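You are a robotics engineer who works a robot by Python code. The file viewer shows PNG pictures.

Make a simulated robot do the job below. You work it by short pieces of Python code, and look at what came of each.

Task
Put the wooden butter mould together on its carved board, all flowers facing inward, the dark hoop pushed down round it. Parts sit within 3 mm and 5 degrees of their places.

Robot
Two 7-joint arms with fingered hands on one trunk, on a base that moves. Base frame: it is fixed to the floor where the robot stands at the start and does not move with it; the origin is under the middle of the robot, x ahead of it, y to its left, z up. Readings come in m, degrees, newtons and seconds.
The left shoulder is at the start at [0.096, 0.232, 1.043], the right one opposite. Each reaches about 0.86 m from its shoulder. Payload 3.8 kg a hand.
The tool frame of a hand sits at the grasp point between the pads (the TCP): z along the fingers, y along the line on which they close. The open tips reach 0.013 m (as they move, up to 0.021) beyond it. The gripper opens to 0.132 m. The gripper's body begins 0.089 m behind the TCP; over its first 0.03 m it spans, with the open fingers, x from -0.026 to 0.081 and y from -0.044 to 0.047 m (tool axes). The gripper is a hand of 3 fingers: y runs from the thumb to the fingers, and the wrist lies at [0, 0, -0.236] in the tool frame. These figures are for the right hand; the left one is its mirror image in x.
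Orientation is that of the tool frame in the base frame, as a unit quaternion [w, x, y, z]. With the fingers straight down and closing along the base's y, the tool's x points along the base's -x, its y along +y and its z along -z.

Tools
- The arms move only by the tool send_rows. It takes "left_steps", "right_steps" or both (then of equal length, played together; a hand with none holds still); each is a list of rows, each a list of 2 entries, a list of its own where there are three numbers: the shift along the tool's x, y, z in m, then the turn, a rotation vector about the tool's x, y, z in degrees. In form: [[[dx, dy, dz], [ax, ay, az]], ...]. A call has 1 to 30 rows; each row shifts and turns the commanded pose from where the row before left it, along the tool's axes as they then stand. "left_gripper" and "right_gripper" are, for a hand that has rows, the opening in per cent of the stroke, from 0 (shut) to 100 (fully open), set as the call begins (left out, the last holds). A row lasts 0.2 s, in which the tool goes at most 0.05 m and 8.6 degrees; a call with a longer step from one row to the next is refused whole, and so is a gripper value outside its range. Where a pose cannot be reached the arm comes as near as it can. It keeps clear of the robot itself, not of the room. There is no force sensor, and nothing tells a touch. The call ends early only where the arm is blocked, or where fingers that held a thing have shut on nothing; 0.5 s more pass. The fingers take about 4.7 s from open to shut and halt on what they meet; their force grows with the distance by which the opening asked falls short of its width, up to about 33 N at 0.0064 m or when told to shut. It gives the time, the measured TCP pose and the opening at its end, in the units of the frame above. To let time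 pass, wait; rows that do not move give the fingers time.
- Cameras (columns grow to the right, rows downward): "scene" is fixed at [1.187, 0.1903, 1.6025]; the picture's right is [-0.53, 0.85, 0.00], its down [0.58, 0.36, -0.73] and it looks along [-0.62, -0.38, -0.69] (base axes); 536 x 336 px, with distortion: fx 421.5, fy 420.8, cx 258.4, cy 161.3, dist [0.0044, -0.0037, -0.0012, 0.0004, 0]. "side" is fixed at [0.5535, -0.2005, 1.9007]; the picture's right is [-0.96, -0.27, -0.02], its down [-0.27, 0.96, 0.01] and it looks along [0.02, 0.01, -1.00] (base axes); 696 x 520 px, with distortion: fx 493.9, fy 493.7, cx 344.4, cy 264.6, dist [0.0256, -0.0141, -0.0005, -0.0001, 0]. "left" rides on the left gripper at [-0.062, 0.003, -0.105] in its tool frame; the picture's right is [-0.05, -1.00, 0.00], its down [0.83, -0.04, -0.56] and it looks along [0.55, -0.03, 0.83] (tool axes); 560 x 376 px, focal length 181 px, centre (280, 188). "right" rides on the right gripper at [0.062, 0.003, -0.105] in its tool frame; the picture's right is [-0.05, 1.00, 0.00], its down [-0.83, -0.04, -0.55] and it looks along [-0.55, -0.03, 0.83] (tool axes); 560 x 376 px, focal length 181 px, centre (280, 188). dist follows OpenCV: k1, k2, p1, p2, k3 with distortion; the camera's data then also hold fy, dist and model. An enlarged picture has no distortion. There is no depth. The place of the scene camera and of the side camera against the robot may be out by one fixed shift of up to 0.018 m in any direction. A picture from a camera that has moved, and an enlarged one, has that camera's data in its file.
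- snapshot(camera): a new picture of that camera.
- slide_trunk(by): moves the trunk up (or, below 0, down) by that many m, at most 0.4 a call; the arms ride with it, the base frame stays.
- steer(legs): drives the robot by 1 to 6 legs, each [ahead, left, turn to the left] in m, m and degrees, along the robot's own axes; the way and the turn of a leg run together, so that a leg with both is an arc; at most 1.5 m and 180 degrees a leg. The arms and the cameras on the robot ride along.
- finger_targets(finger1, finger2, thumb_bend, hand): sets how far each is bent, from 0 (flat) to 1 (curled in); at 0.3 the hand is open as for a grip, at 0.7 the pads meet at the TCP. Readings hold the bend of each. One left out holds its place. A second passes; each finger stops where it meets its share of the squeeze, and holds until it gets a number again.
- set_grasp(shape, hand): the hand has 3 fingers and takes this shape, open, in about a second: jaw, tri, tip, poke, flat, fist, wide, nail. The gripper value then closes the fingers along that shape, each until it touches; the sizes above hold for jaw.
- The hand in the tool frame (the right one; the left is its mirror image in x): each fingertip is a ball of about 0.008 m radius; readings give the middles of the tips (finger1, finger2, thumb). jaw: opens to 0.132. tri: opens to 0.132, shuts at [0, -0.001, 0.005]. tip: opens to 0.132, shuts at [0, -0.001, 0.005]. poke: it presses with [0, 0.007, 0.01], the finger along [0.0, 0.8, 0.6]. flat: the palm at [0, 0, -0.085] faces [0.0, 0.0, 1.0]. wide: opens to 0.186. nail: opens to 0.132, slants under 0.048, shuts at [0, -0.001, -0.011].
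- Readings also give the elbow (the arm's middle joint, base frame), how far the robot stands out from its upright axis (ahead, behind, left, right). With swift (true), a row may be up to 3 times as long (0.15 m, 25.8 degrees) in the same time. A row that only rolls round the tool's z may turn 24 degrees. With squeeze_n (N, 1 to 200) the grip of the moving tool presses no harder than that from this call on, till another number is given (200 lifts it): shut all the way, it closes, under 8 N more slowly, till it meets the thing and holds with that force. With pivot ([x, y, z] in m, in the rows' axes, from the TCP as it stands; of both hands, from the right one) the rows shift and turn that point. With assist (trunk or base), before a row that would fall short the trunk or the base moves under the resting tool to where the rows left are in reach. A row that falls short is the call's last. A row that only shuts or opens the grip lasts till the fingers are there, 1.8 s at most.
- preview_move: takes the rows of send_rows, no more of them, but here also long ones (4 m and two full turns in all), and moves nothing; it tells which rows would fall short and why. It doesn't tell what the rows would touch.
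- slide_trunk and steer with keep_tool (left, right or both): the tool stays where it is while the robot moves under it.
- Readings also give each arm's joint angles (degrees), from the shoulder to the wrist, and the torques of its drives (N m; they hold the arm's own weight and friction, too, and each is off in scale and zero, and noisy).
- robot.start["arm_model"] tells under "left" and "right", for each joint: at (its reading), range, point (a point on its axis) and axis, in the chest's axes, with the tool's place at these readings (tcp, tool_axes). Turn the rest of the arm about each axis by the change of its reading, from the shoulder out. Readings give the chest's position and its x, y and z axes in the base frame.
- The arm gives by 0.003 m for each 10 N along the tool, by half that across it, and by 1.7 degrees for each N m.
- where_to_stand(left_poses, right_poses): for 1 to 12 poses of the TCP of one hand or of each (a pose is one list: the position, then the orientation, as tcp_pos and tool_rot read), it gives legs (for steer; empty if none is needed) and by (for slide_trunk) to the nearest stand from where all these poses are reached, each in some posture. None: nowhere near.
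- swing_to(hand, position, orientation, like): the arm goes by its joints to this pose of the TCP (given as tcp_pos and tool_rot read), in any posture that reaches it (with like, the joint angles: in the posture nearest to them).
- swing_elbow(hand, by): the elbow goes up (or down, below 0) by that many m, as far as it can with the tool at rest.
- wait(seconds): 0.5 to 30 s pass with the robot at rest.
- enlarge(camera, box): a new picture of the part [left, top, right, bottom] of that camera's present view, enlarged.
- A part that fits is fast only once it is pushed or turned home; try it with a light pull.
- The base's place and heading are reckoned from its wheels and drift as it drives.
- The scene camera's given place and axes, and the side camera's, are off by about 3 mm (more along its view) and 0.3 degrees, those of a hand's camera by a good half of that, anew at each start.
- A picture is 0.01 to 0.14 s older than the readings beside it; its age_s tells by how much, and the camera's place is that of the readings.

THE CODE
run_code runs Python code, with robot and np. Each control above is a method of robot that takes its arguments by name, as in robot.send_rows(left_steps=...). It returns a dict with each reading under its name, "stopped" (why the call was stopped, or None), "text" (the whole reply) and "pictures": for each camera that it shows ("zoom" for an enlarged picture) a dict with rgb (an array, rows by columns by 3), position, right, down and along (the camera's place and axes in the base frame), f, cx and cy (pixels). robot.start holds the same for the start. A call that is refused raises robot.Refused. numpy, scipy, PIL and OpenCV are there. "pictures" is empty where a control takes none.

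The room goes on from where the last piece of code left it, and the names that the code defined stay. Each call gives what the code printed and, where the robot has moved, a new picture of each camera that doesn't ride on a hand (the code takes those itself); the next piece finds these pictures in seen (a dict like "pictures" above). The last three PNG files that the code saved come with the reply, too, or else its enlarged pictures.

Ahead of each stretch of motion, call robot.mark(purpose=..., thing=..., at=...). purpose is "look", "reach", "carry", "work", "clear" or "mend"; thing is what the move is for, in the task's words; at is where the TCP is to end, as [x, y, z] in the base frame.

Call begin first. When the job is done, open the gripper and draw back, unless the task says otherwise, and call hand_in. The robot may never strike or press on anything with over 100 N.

Request:
begin()

```text
The code runs in /workdir/runs/start0.
time: 0.0
left_tcp_pos: [0.4396, -0.0186, 1.0265]
left_tool_rot: [0.0, 0.001, 1.0, 0.0]
left_width: 0.132
left_shape: jaw
left_bend: [0.3, 0.3, 0.3]
left_fingertips: [[-0.0123, 0.0738, 0.0043], [0.0118, 0.074, 0.0049], [0.0001, -0.0747, 0.0041]]
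left_joint angles: [137.9, 40.5, -63.6, 90.8, -68.3, 107.1, -3.4]
left_joint torques: [14.06, 3.26, 5.8, -2.14, 0.09, -0.07, 0.16]
left_elbow: [0.3945, 0.2622, 1.1643]
right_tcp_pos: [0.2934, -0.328, 1.0993]
right_tool_rot: [0.002, 0.0, 1.0, -0.001]
right_width: 0.132
right_shape: jaw
right_bend: [0.3, 0.3, 0.3]
right_fingertips: [[0.0126, 0.0742, 0.0052], [-0.0119, 0.0746, 0.0035], [0.0, -0.0755, 0.0038]]
right_joint angles: [60.3, 122.2, 17.8, 114.2, -39.6, 114.9, 139.9]
right_joint torques: [3.47, 8.16, 4.11, -3.15, -0.16, 0.03, 0.07]
right_elbow: [0.1098, -0.5136, 1.1897]
trunk travel left (down, up): [-0.331, 0.151]
robot x, y, heading: [0.0019, 0.0001, 0.2]
stands out: [0.526, 0.282, 0.325, 0.591]
chest position: [0.0504, 0.0001, 1.0299]
chest axes: [[0.8614, 0.0, -0.5079], [0.0, 1.0, 0.0], [0.5079, 0.0, 0.8614]]
at 0 s; pictures: scene, side
```

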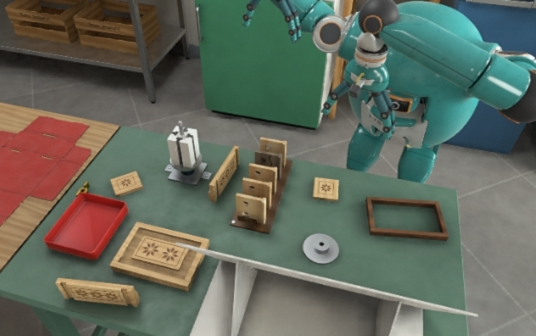

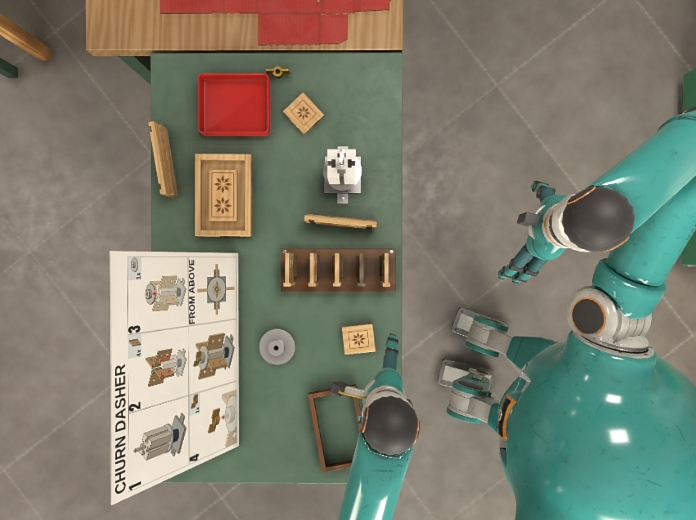

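```python
from PIL import Image
import cv2
def save(p,name):
    Image.fromarray(p['rgb']).save(name)
print(robot.start.keys())
for k,v in robot.start['pictures'].items():
    print(k,{a:(b if a!='rgb' else b.shape) for a,b in v.items()})
print(robot.start['arm_model'])
z1=robot.enlarge(camera='side',box=[140,110,280,250]); p=z1['pictures']['zoom']; print({a:(b if a!='rgb' else b.shape) for a,b in p.items()}); save(p,'a.png')
z2=robot.enlarge(camera='scene',box=[40,200,230,320]); save(z2['pictures']['zoom'],'b.png')
z3=robot.enlarge(camera='scene',box=[90,110,360,240]); save(z3['pictures']['zoom'],'c.png')
```

```text
dict_keys(['stopped', 'text', 'time', 'left_tcp_pos', 'left_tool_rot', 'left_width', 'left_shape', 'left_bend', 'left_fingertips', 'left_joint angles', 'left_joint torques', 'left_elbow', 'right_tcp_pos', 'right_tool_rot', 'right_width', 'right_shape', 'right_bend', 'right_fingertips', 'right_joint angles', 'right_joint torques', 'right_elbow', 'trunk travel left (down, up)', 'robot x, y, heading', 'stands out', 'chest position', 'chest axes', 'pictures', 'arm_model'])
scene {'position': array([1.187 , 0.1903, 1.6025]), 'right': array([-0.5286,  0.8489,  0.    ]), 'down': array([ 0.5845,  0.364 , -0.7252]), 'along': array([-0.6156, -0.3834, -0.6885]), 'f': 421.5, 'cx': 258.4, 'cy': 161.3, 'fy': 420.8, 'dist': array([ 0.0044, -0.0037, -0.0012,  0.0004,  0.    ]), 'model': 'radial', 'age_s': 0.025, 'rgb': (336, 536, 3)}
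right {'position': array([ 0.2316, -0.3241,  1.2042]), 'right': array([0.0518, 0.9986, 0.0011]), 'down': array([ 0.8301, -0.0437,  0.5559]), 'along': array([ 0.5552, -0.0279, -0.8313]), 'f': 181.0, 'cx': 280.0, 'cy': 188.0, 'age_s': 0.028, 'rgb': (376, 560, 3)}
left {'position': array([ 0.5002, -0.0136,  1.1313]), 'right': array([ 0.0528, -0.9986, -0.0016]), 'down': array([-0.8303, -0.0448,  0.5555]), 'along': array([-0.5548, -0.028 , -0.8315]), 'f': 181.0, 'cx': 280.0, 'cy': 188.0, 'age_s': 0.033, 'rgb': (376, 560, 3)}
side {'position': array([ 0.5535, -0.2005,  1.9007]), 'right': array([-0.9614, -0.2745, -0.0177]), 'down': array([-0.2746,  0.9615,  0.0051]), 'along': array([ 0.0156,  0.0097, -0.9998]), 'f': 493.9, 'cx': 344.4, 'cy': 264.6, 'fy': 493.7, 'dist': array([ 0.0256, -0.0141, -0.0005, -0.0001,  0.    ]), 'model': 'radial', 'age_s': 0.034, 'rgb': (520, 696, 3)}
{'left': {'at': [137.94, 40.51, -63.59, 90.77, -68.3, 107.14, -3.36], 'range': [[-66.0, 170.0], [-23.0, 147.0], [-147.0, 147.0], [2.0, 144.0], [-164.0, 164.0], [-115.0, 115.0], [-172.0, 172.0]], 'point': [[0.02, 0.1739, 0.0], [0.0337, 0.2324, 0.034], [0.0932, 0.2495, 0.1083], [0.2292, 0.2613, 0.2903], [0.2378, 0.1753, 0.3401], [0.2174, -0.0178, 0.3974], [0.2453, -0.0178, 0.35]], 'axis': [[0.0, -0.9553, -0.2955], [-0.7425, -0.198, 0.64], [-0.6151, -0.1768, -0.7684], [0.783, -0.2515, -0.5689], [0.1009, 0.9539, -0.2828], [0.8599, 0.0594, 0.5071], [-0.508, 0.0002, 0.8614]], 'slides': [False, False, False, False, False, False, False], 'tcp': [0.3374, -0.0178, 0.1938], 'tool_axes': [[-0.8614, -0.0008, -0.508], [-0.0006, 1.0, -0.0006], [0.508, -0.0002, -0.8614]]}, 'right': {'at': [60.31, 122.19, 17.76, 114.18, -39.57, 114.91, 139.9], 'range': [[-66.0, 170.0], [-23.0, 147.0], [-147.0, 147.0], [2.0, 144.0], [-164.0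, 164.0], [-115.0, 115.0], [-172.0, 172.0]], 'point': [[0.02, -0.1739, 0.0], [0.0377, -0.2399, 0.0098], [0.016, -0.3255, 0.0493], [-0.0284, -0.5144, 0.1682], [-0.0043, -0.4679, 0.253], [0.0541, -0.3275, 0.3865], [0.0821, -0.3275, 0.3392]], 'axis': [[0.0, -0.9553, 0.2955], [-0.4953, -0.2567, -0.83], [-0.2249, -0.8849, 0.4079], [-0.9502, 0.2918, 0.1093], [0.2889, 0.6936, 0.6599], [-0.6581, 0.6445, -0.3893], [0.5089, -0.0003, -0.8608]], 'slides': [False, False, False, False, False, False, False], 'tcp': [0.1744, -0.3276, 0.1831], 'tool_axes': [[-0.8608, 0.0004, -0.5089], [0.0005, 1.0, -0.0001], [0.5089, -0.0003, -0.8608]]}}
{'position': array([ 0.5535, -0.2005,  1.9007]), 'right': array([-0.9614, -0.2745, -0.0177]), 'down': array([-0.2746,  0.9615,  0.0051]), 'along': array([ 0.0156,  0.0097, -0.9998]), 'f': 1828.9, 'cx': 843.6, 'cy': 570.8, 'age_s': 0.034, 'rgb': (517, 696, 3)}
at 0 s; pictures: a.png, b.png, c.png
```

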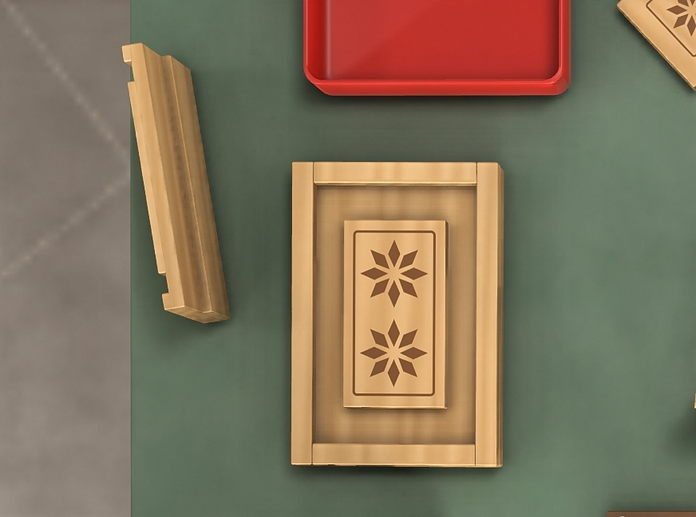

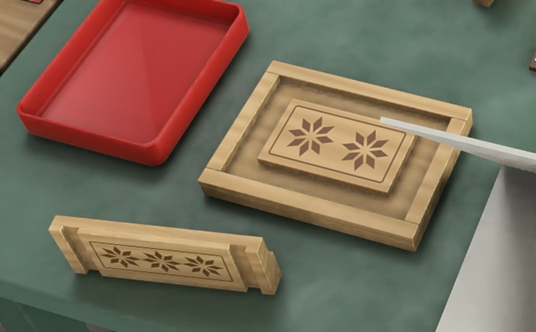

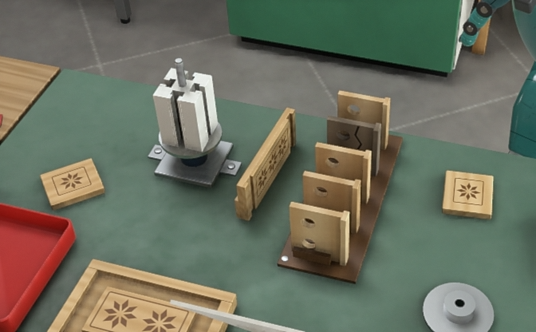

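```python
Z={}
def zoom(cam,box,name,up=1):
    r=robot.enlarge(camera=cam,box=box); p=r['pictures']['zoom']; Z[name]=p
    im=Image.fromarray(p['rgb'])
    if up!=1: im=im.resize((int(im.width*up),int(im.height*up)),Image.LANCZOS)
    im.save(name+'.png'); print(name,p['rgb'].shape,p['f'],p['cx'],p['cy']); return p
zoom('scene',[50,262,150,322],'A_sc',2)
zoom('scene',[180,140,270,206],'B_sc',2)
zoom('scene',[355,185,460,251],'H_sc',2)
```

```text
A_sc (332, 536, 3) 2259.3 1117.4 -536.8
B_sc (332, 536, 3) 2114.1 435.5 107.1
H_sc (332, 536, 3) 2114.1 -479.6 -119.2
at 0 s; pictures: A_sc.png, B_sc.png, H_sc.png
```

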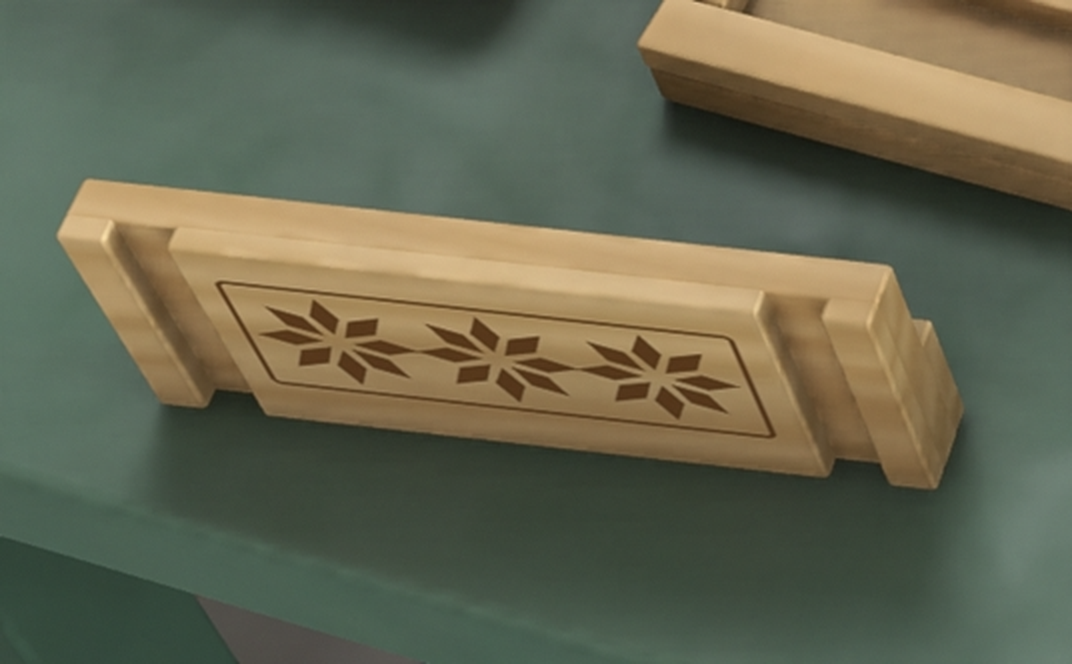

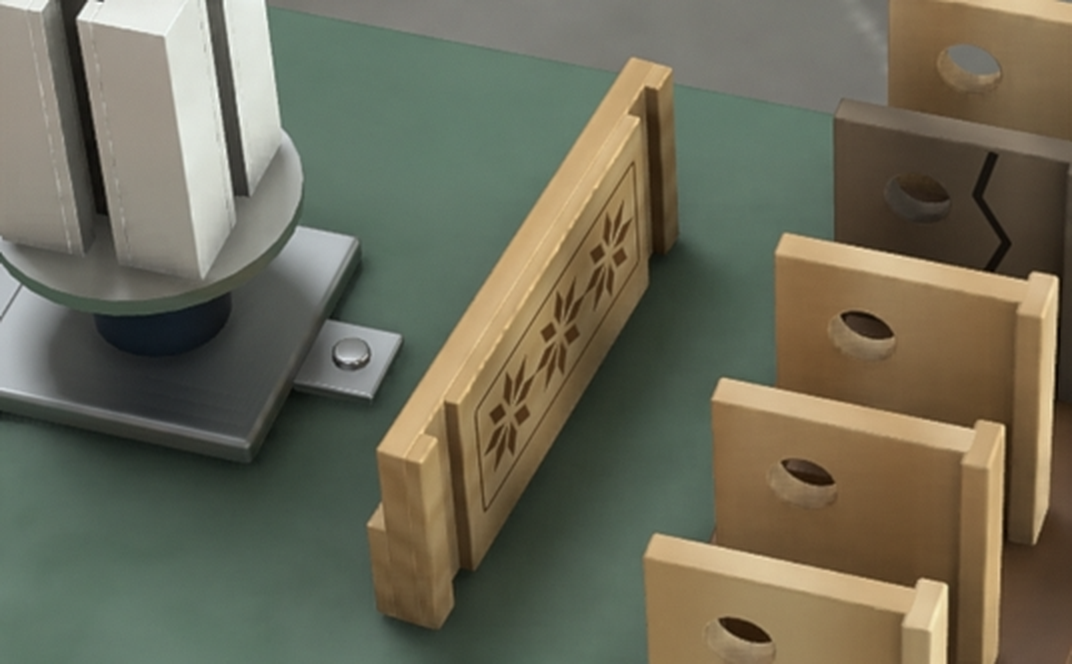

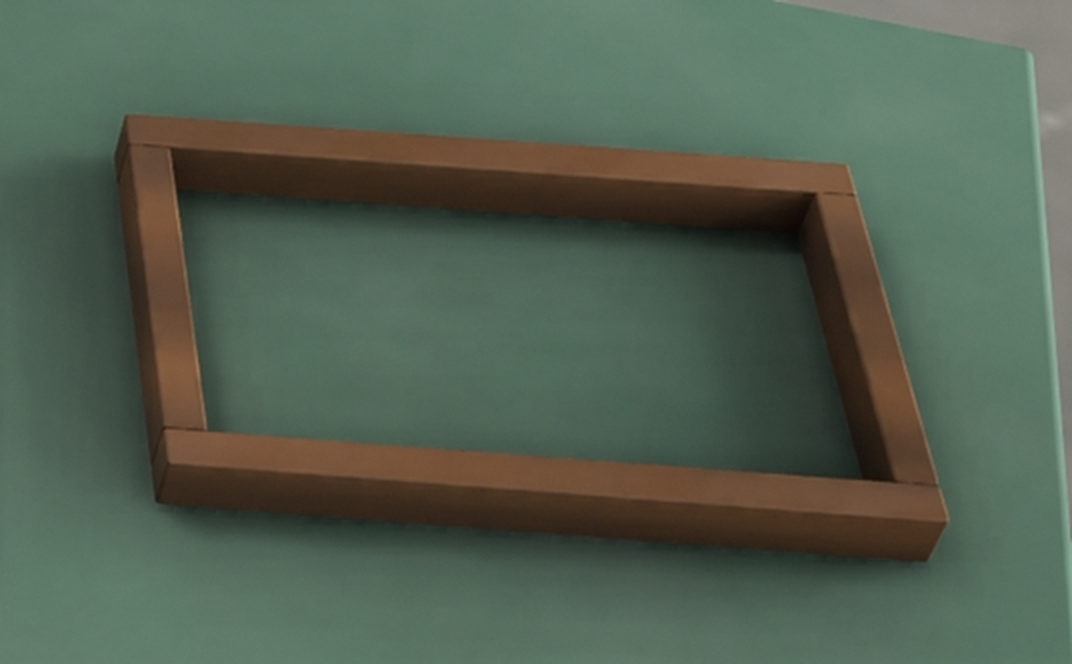

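```python
zoom('side',[110,115,226,202],'A_sd',1.5)
zoom('side',[282,180,398,267],'B_sd',1.5)
zoom('side',[275,380,405,478],'H_sd',1.5)
```

```text
A_sd (517, 696, 3) 2941.7 1393.3 887.6
B_sd (517, 696, 3) 2939.0 374.1 503.1
H_sd (517, 696, 3) 2621.7 371.3 -612.1
at 0 s; pictures: A_sd.png, B_sd.png, H_sd.png
```

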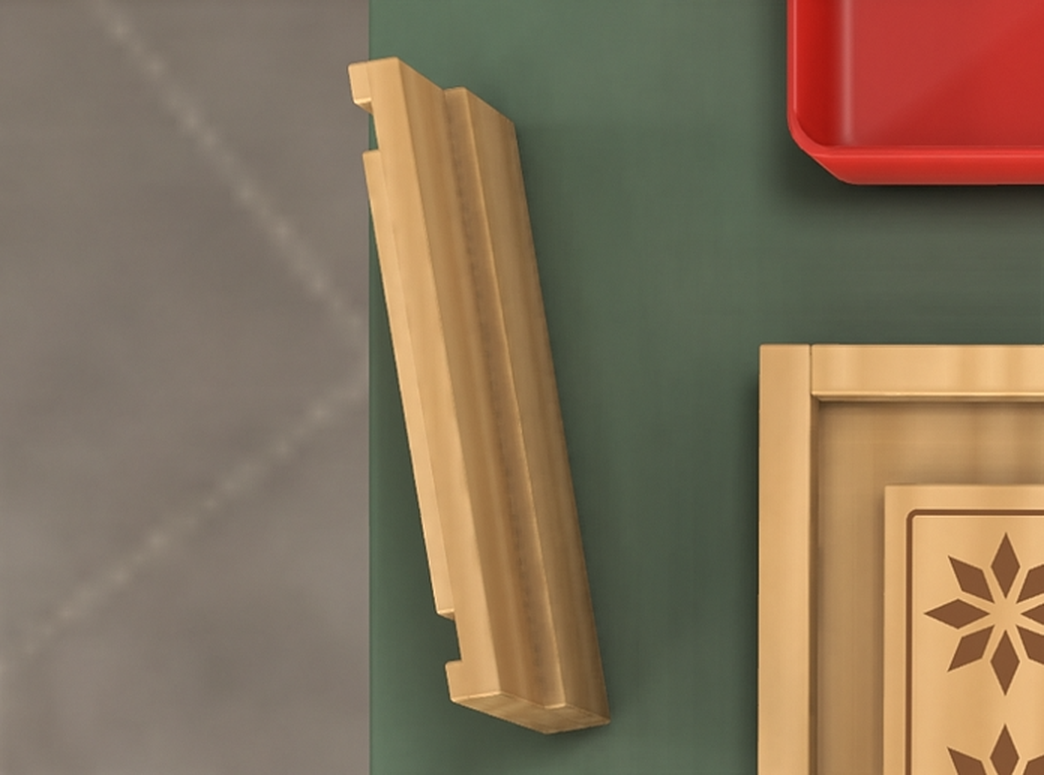

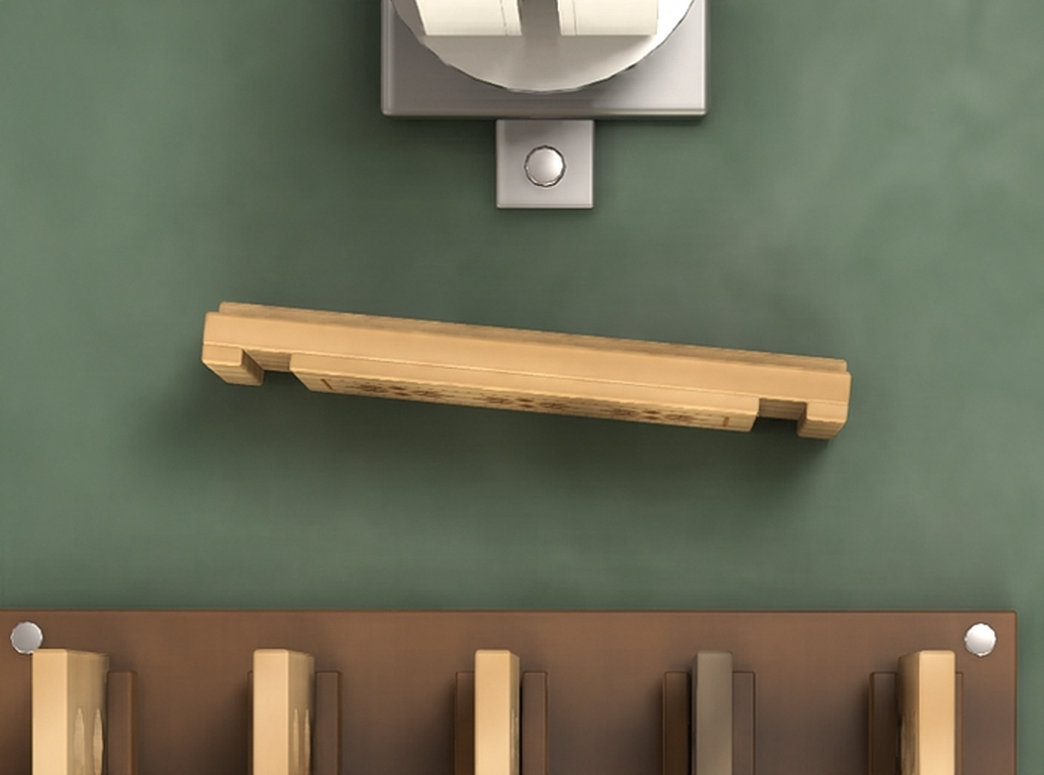

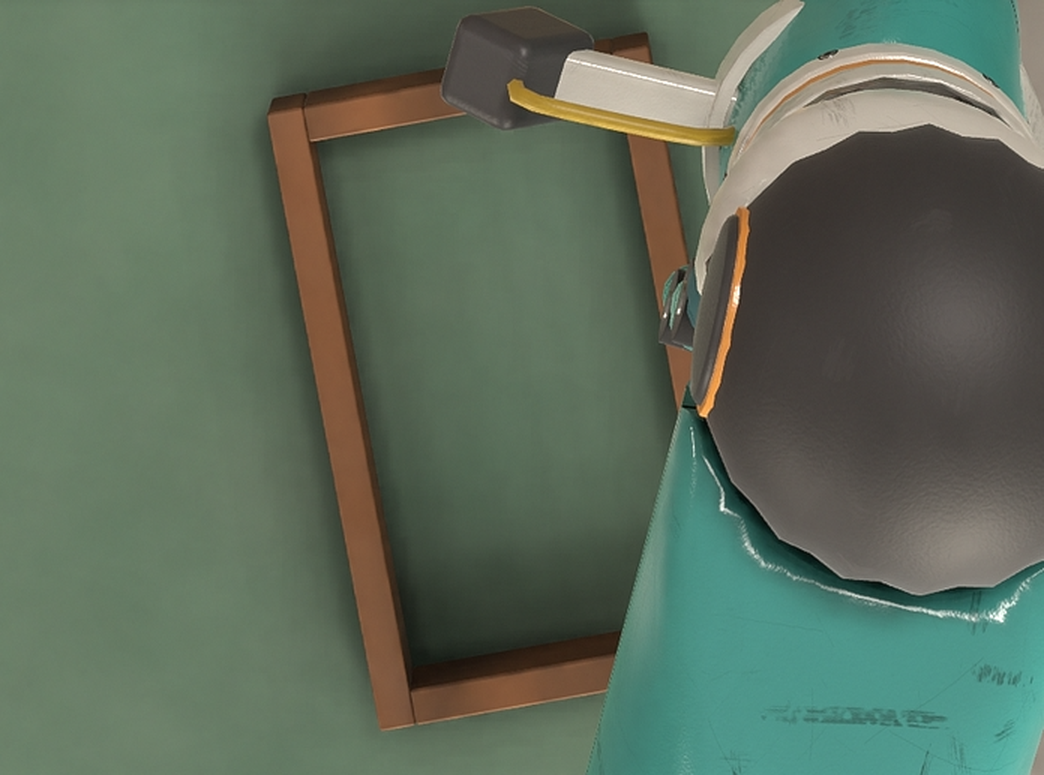

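```python
zoom('side',[246,70,362,157],'E1_sd',1.5)
zoom('side',[300,296,416,383],'E2_sd',1.5)
zoom('side',[160,148,286,243],'Bd_sd',1.5)
```

```text
E1_sd (517, 696, 3) 2955.6 588.9 1159.7
E2_sd (517, 696, 3) 2939.0 266.9 -186.9
Bd_sd (517, 696, 3) 2693.9 1008.1 634.5
at 0 s; pictures: E1_sd.png, E2_sd.png, Bd_sd.png
```

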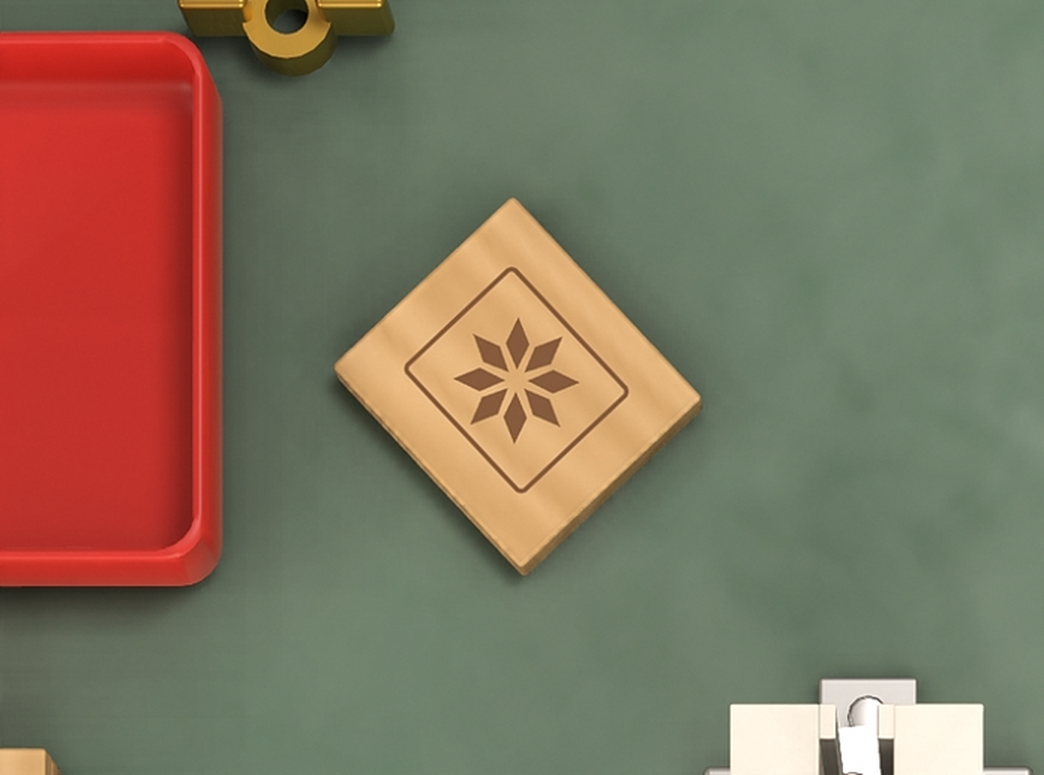

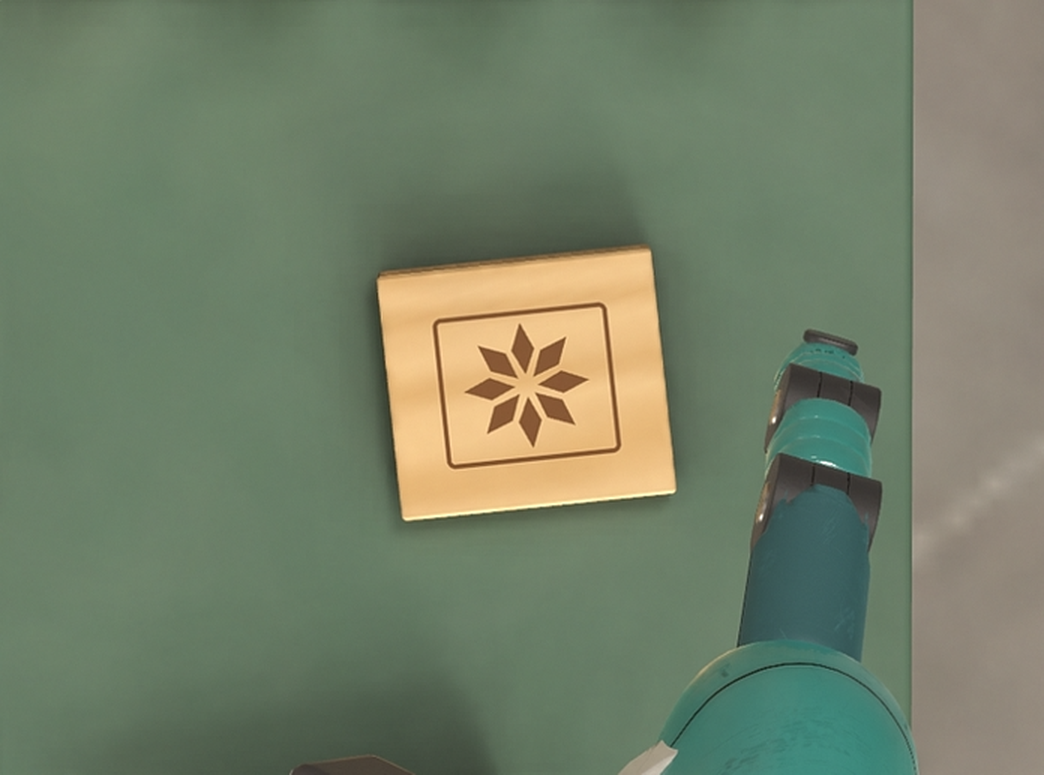

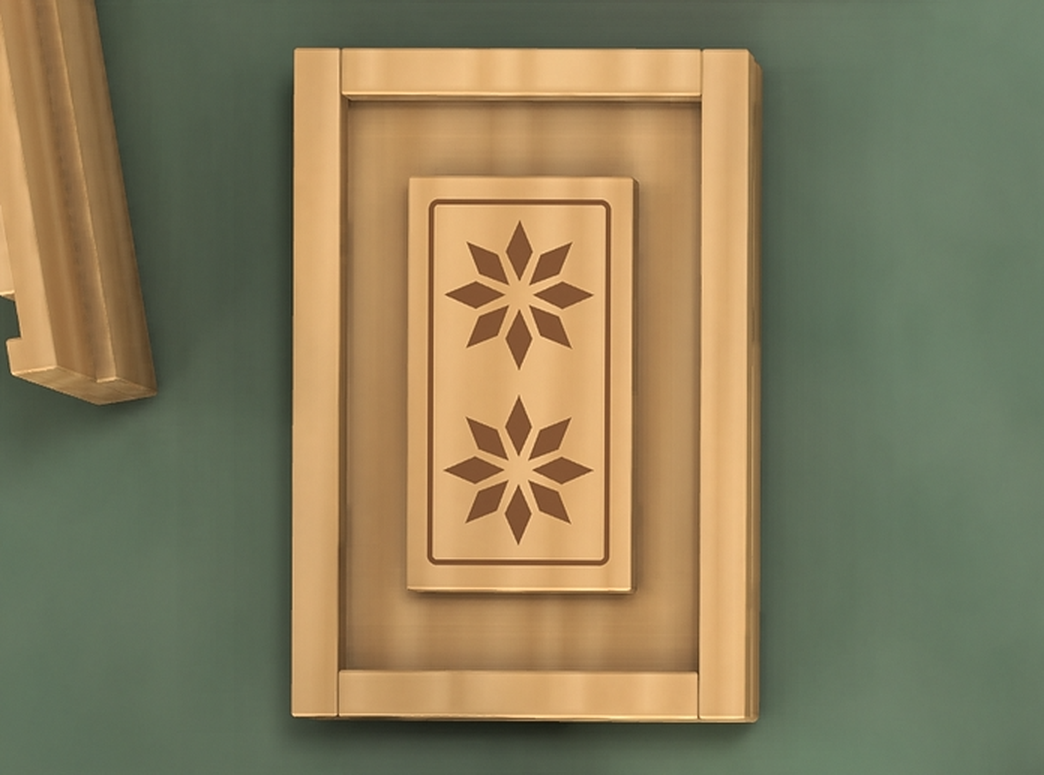

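```python
zoom('scene',[82,155,172,211],'E1_sc',2)
zoom('scene',[281,160,371,216],'E2_sc',2)
zoom('scene',[100,217,222,293],'Bd_sc',2)
```

```text
E1_sc (332, 536, 3) 2491.0 1044.5 37.0
E2_sc (332, 536, 3) 2494.7 -131.9 7.4
Bd_sc (332, 536, 3) 1834.3 692.0 -243.0
at 0 s; pictures: E1_sc.png, E2_sc.png, Bd_sc.png
```

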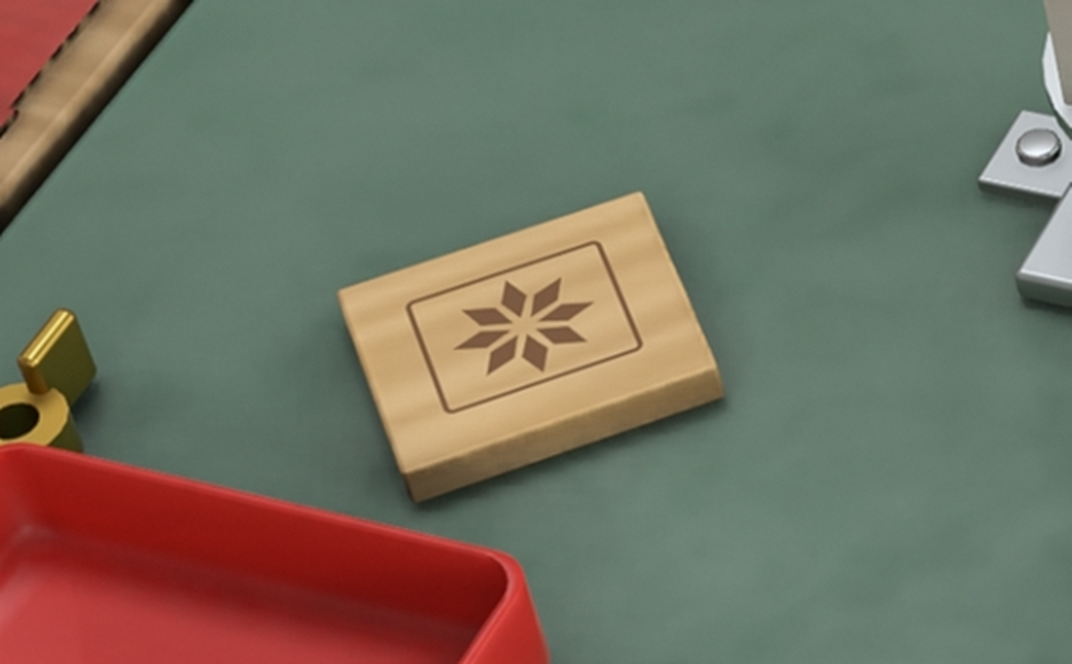

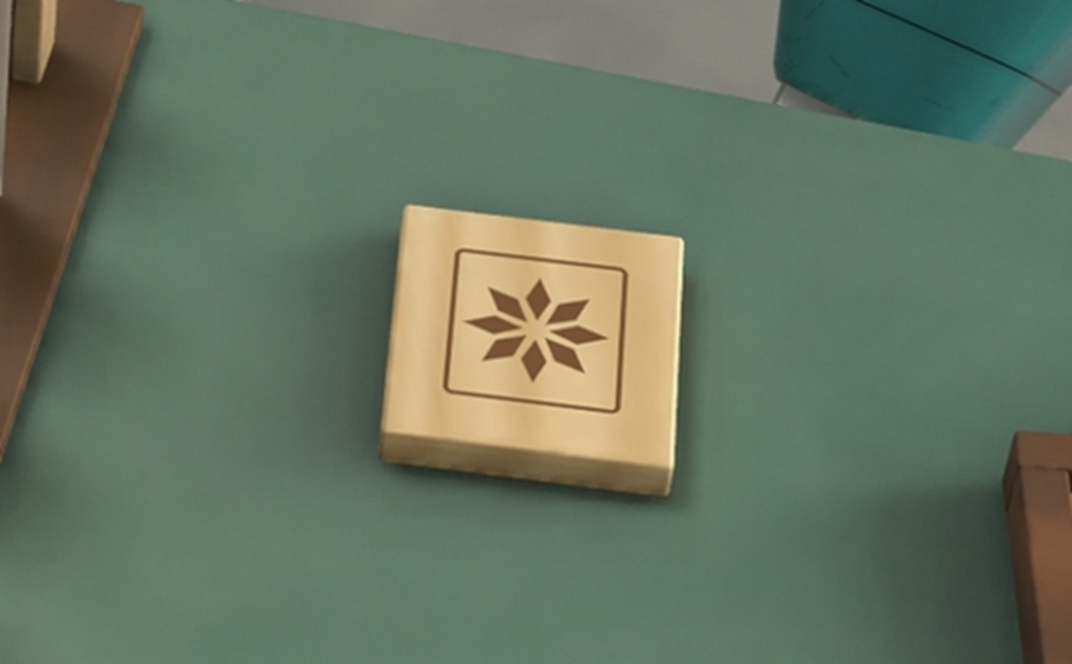

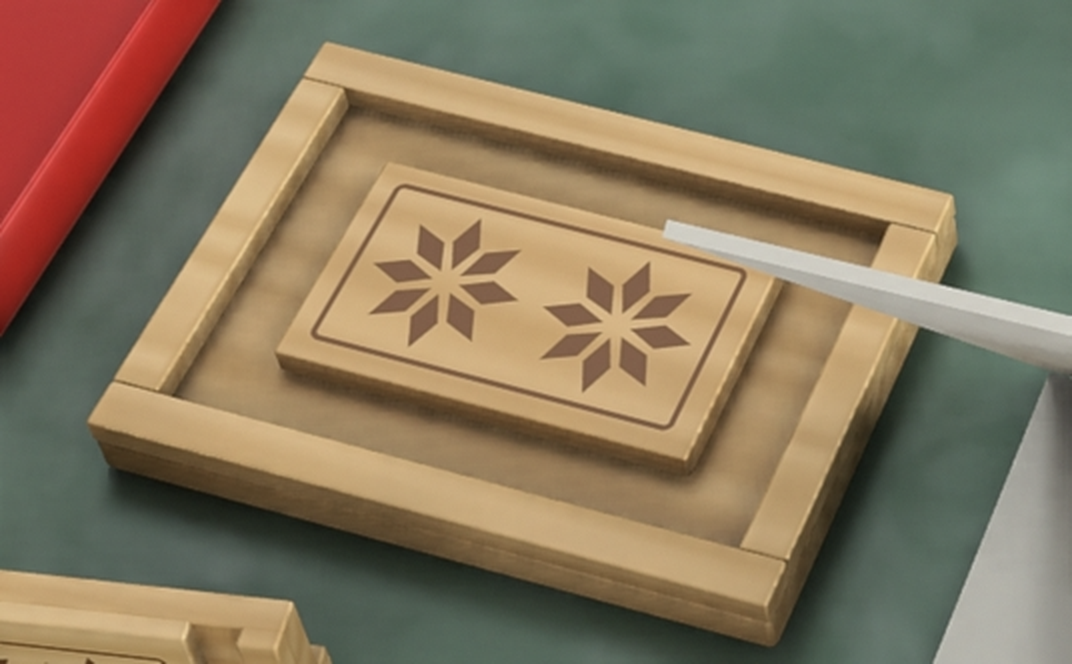

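```python
np.set_printoptions(precision=4,suppress=True,linewidth=160)
def ray(p,u,v,up=1):
    u=(u+0.5)/up-0.5; v=(v+0.5)/up-0.5
    d=p['along']+p['right']*(u-p['cx'])/p['f']+p['down']*(v-p['cy'])/p.get('fy',p['f'])
    return np.array(p['position']),d/np.linalg.norm(d)
def tri(rays):
    A=np.zeros((3,3));b=np.zeros(3)
    for o,d in rays:
        M=np.eye(3)-np.outer(d,d);A+=M;b+=M@o
    x=np.linalg.solve(A,b)
    return x,[np.linalg.norm(np.cross(x-o,d)) for o,d in rays]
def onz(r,z):
    o,d=r; return o+d*(z-o[2])/d[2]
def T(n,sd,sc):
    x,e=tri([ray(Z[n+'_sd'],*sd,1.5),ray(Z[n+'_sc'],*sc,2)]); print(n,sd,x,np.round(e[0],4)); return x
bd=[T('Bd',(295,48),(88,422)),T('Bd',(748,50),(326,42)),T('Bd',(745,719),(953,194)),T('Bd',(292,714),(768,606))]
pl=[T('Bd',(409,177),(276,352)),T('Bd',(633,178),(388,163)),T('Bd',(407,588),(688,460))]
e1=[T('E1',(513,197),(338,291)),T('E1',(701,398),(641,192)),T('E1',(523,567),(716,366)),T('E1',(334,366),(404,473))]
e2=[T('E2',(377,279),(381,432)),T('E2',(651,249),(405,205)),T('E2',(677,492),(684,238)),T('E2',(403,521),(673,467))]
A=[T('A',(348,64),(58,235)),T('A',(397,57),(87,179)),T('A',(500,693),(891,266)),T('A',(452,701),(872,323)),T('A',(609,721),(964,411)),T('A',(547,733),(936,488)),T('A',(566,706),(932,321))]
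B=[T('B',(206,312),(378,449)),T('B',(203,361),(418,461)),T('B',(851,374),(632,58)),T('B',(847,421),(671,68)),T('B',(226,382),(440,628))]
H=[T('H',(269,114),(168,464)),T('H',(381,730),(947,521)),T('H',(650,46),(126,115))]
for k in ['left','right']:
    p=robot.snapshot(camera=k)['pictures'][k]; Z[k+'0']=p
    Image.fromarray(p['rgb']).resize((1120,752),Image.LANCZOS).save(k+'.png')
```

```text
Bd (295, 48) [ 0.9404 -0.3288  0.8462] 0.0021
Bd (748, 50) [ 0.826  -0.361   0.8459] 0.0016
Bd (745, 719) [ 0.779  -0.1926  0.8471] 0.0013
Bd (292, 714) [ 0.8933 -0.1606  0.8471] 0.0022
Bd (409, 177) [ 0.9024 -0.3046  0.8462] 0.0019
Bd (633, 178) [ 0.8461 -0.3206  0.8456] 0.0016
Bd (407, 588) [ 0.8733 -0.2007  0.8468] 0.0021
E1 (513, 197) [ 0.7566 -0.521   0.8351] 0.0014
E1 (701, 398) [ 0.7    -0.4871  0.835 ] 0.0012
E1 (523, 567) [ 0.7302 -0.4365  0.8353] 0.0011
E1 (334, 366) [ 0.7869 -0.4703  0.8355] 0.0015
E2 (377, 279) [ 0.5384 -0.0586  0.8372] 0.0003
E2 (651, 249) [ 0.4768 -0.0837  0.8365] 0.0004
E2 (677, 492) [ 0.4546 -0.0289  0.8368] 0.0005
E2 (403, 521) [ 0.5162 -0.0039  0.8378] 0.0005
A (348, 64) [ 1.0354 -0.3601  0.886 ] 0.0024
A (397, 57) [ 1.0251 -0.3649  0.8857] 0.0023
A (500, 693) [ 0.962  -0.2301  0.8865] 0.002
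A (452, 701) [ 0.972  -0.2251  0.8867] 0.0022
A (609, 721) [ 0.9582 -0.2324  0.8271] 0.0023
A (547, 733) [ 0.9721 -0.2256  0.8275] 0.002
A (566, 706) [ 0.9574 -0.2323  0.8585] 0.002
B (206, 312) [ 0.6753 -0.2651  0.8866] 0.0014
B (203, 361) [ 0.6731 -0.2545  0.8865] 0.0008
B (851, 374) [ 0.529  -0.2926  0.8853] 0.0007
B (847, 421) [ 0.5269 -0.282   0.8853] 0.0007
B (226, 382) [ 0.673  -0.2539  0.828 ] 0.0013
H (269, 114) [0.5682 0.0991 0.8431] 0.0004
H (381, 730) [0.4937 0.2499 0.8445] 0.0002
H (650, 46) [0.4746 0.0528 0.8426] 0.0003
at 0 s; pictures: left.png, right.png
```

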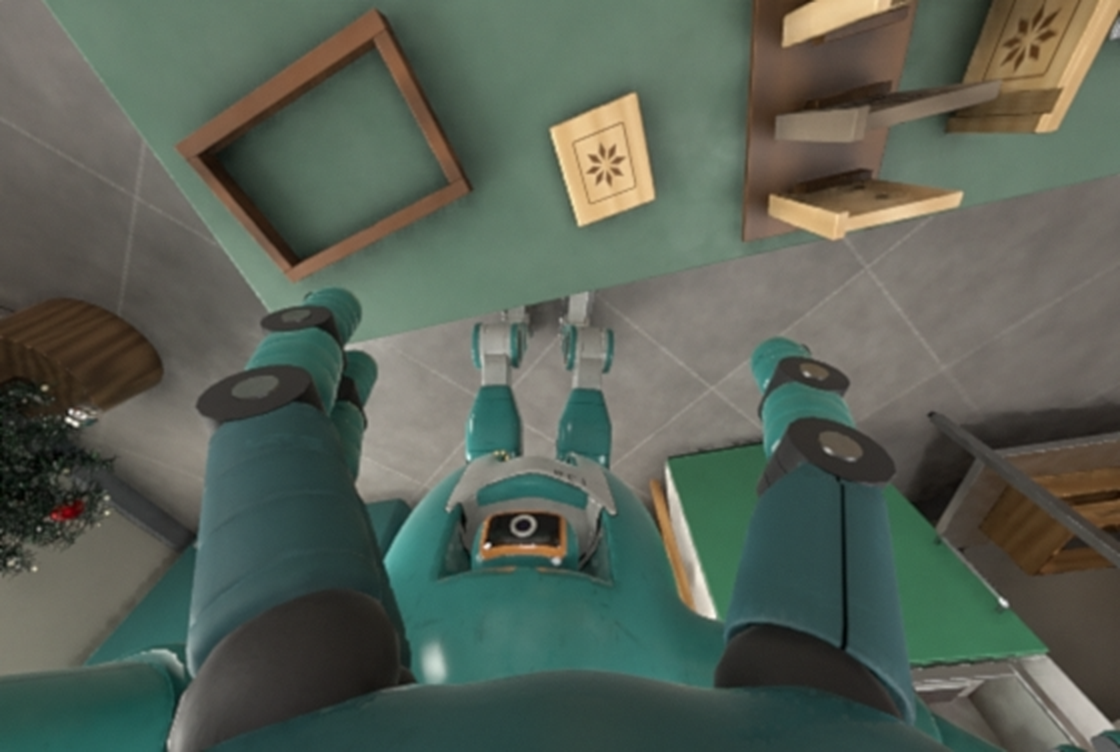

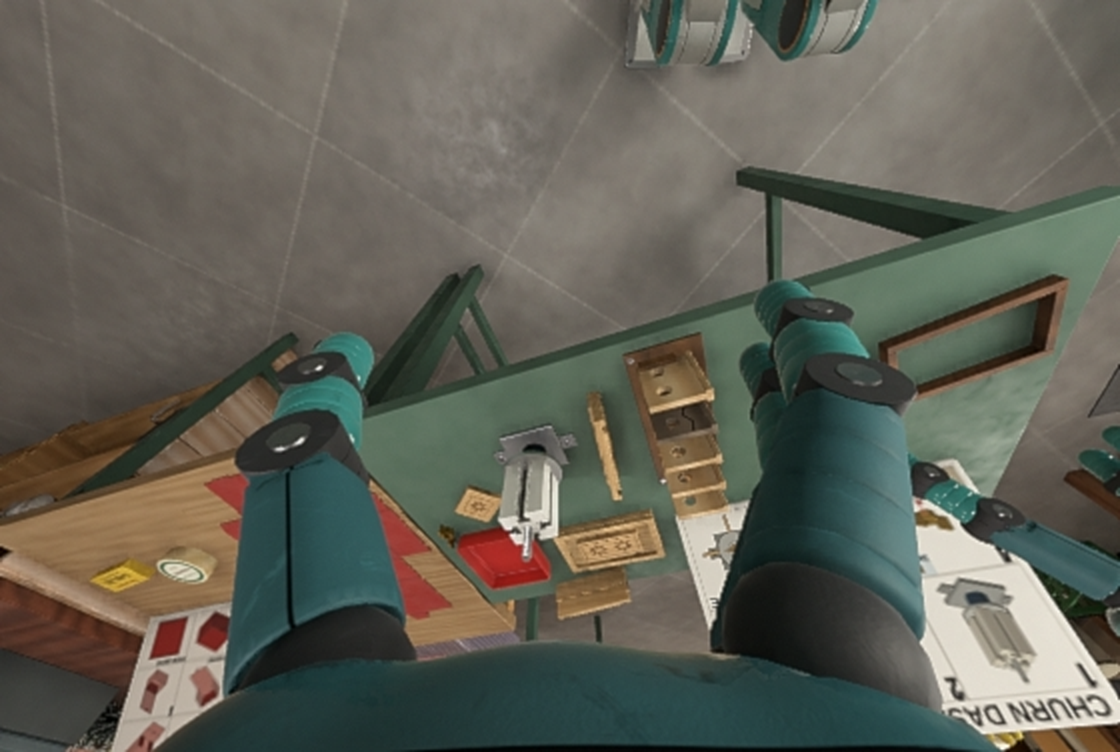

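```python
zoom('left',[80,0,290,141],'H_l0',2)
zoom('left',[245,42,357,117],'E2_l0',2)
zoom('right',[222,236,340,315],'Bd_r0',2)
```

```text
H_l0 (376, 560, 3) 482.6 533.3 501.3
E2_l0 (376, 560, 3) 904.9 175.0 730.5
Bd_r0 (376, 560, 3) 858.9 275.3 -227.3
at 0 s; pictures: H_l0.png, E2_l0.png, Bd_r0.png
```

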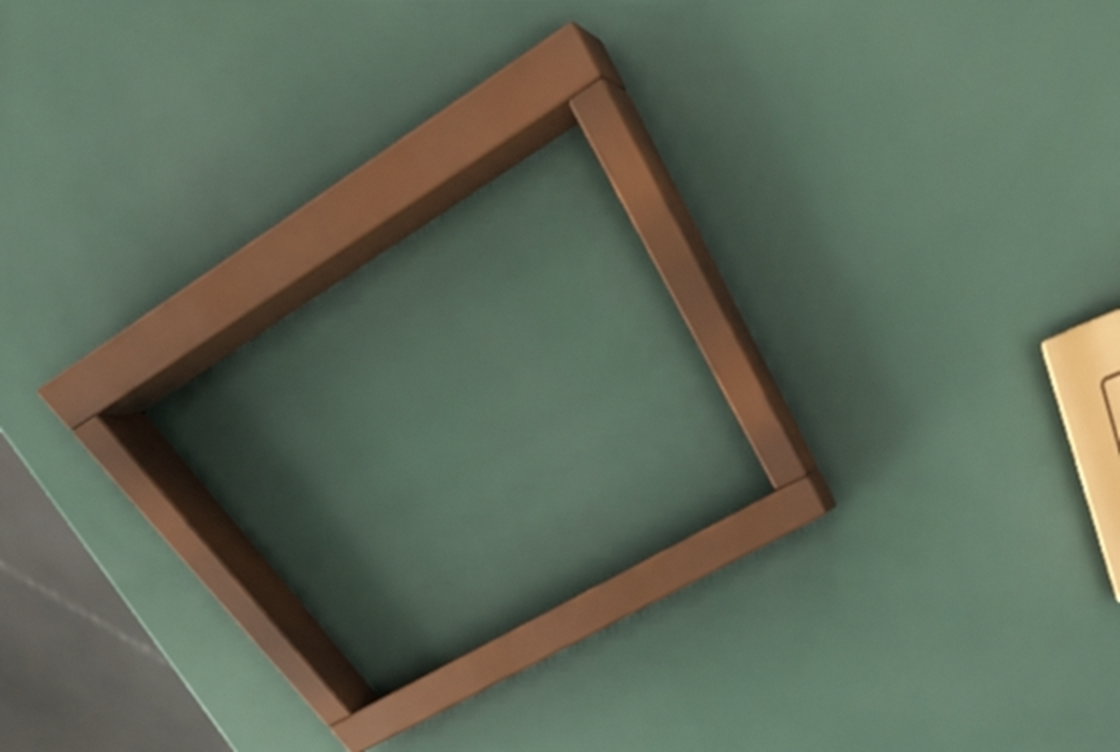

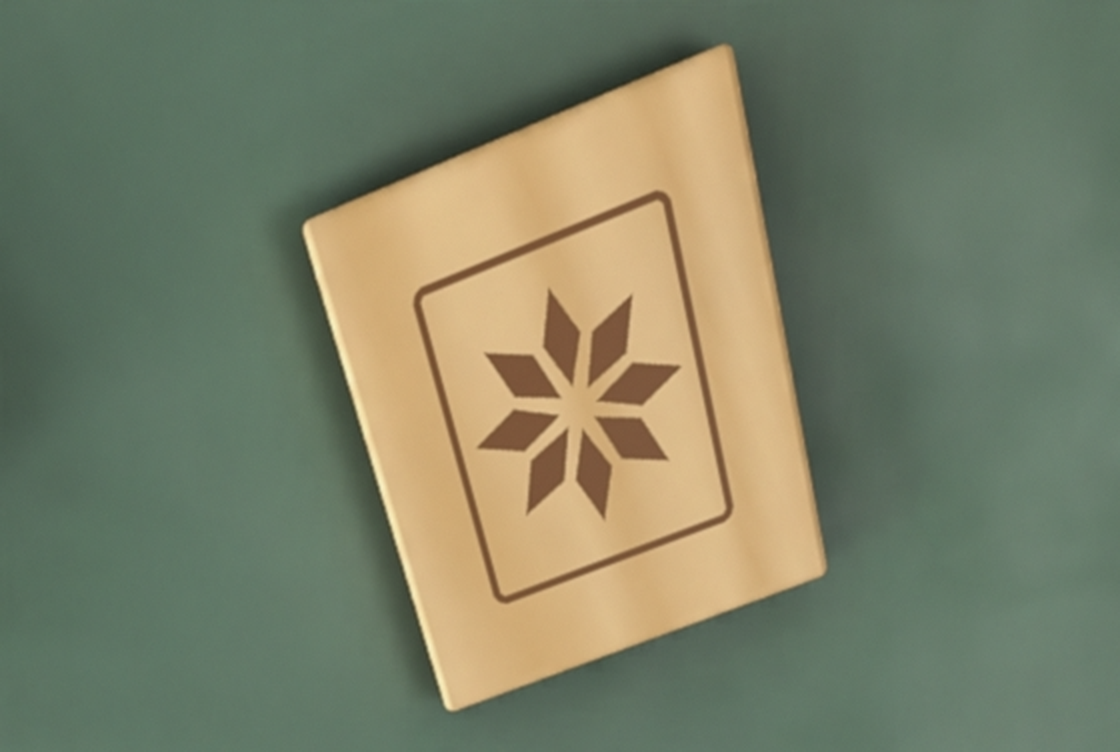

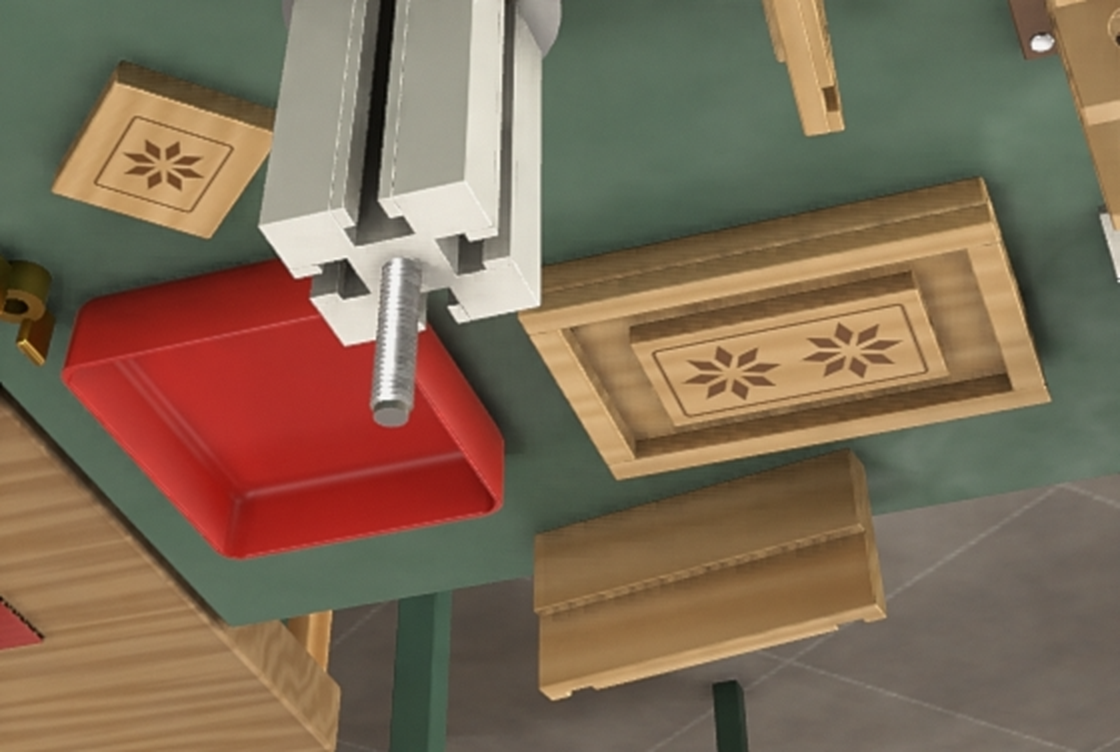

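```python
zoom('scene',[270,0,480,150],'Lh_sc',2)
zoom('side',[480,160,660,295],'Rh_sd',1.5)
zoom('scene',[160,200,380,336],'Sh_sc',2)
```

```text
Lh_sc (332, 536, 3) 932.2 10.4 356.4
Rh_sd (517, 696, 3) 1896.4 -512.8 400.3
Sh_sc (332, 536, 3) 1025.5 239.8 -94.4
at 0 s; pictures: Lh_sc.png, Rh_sd.png, Sh_sc.png
```

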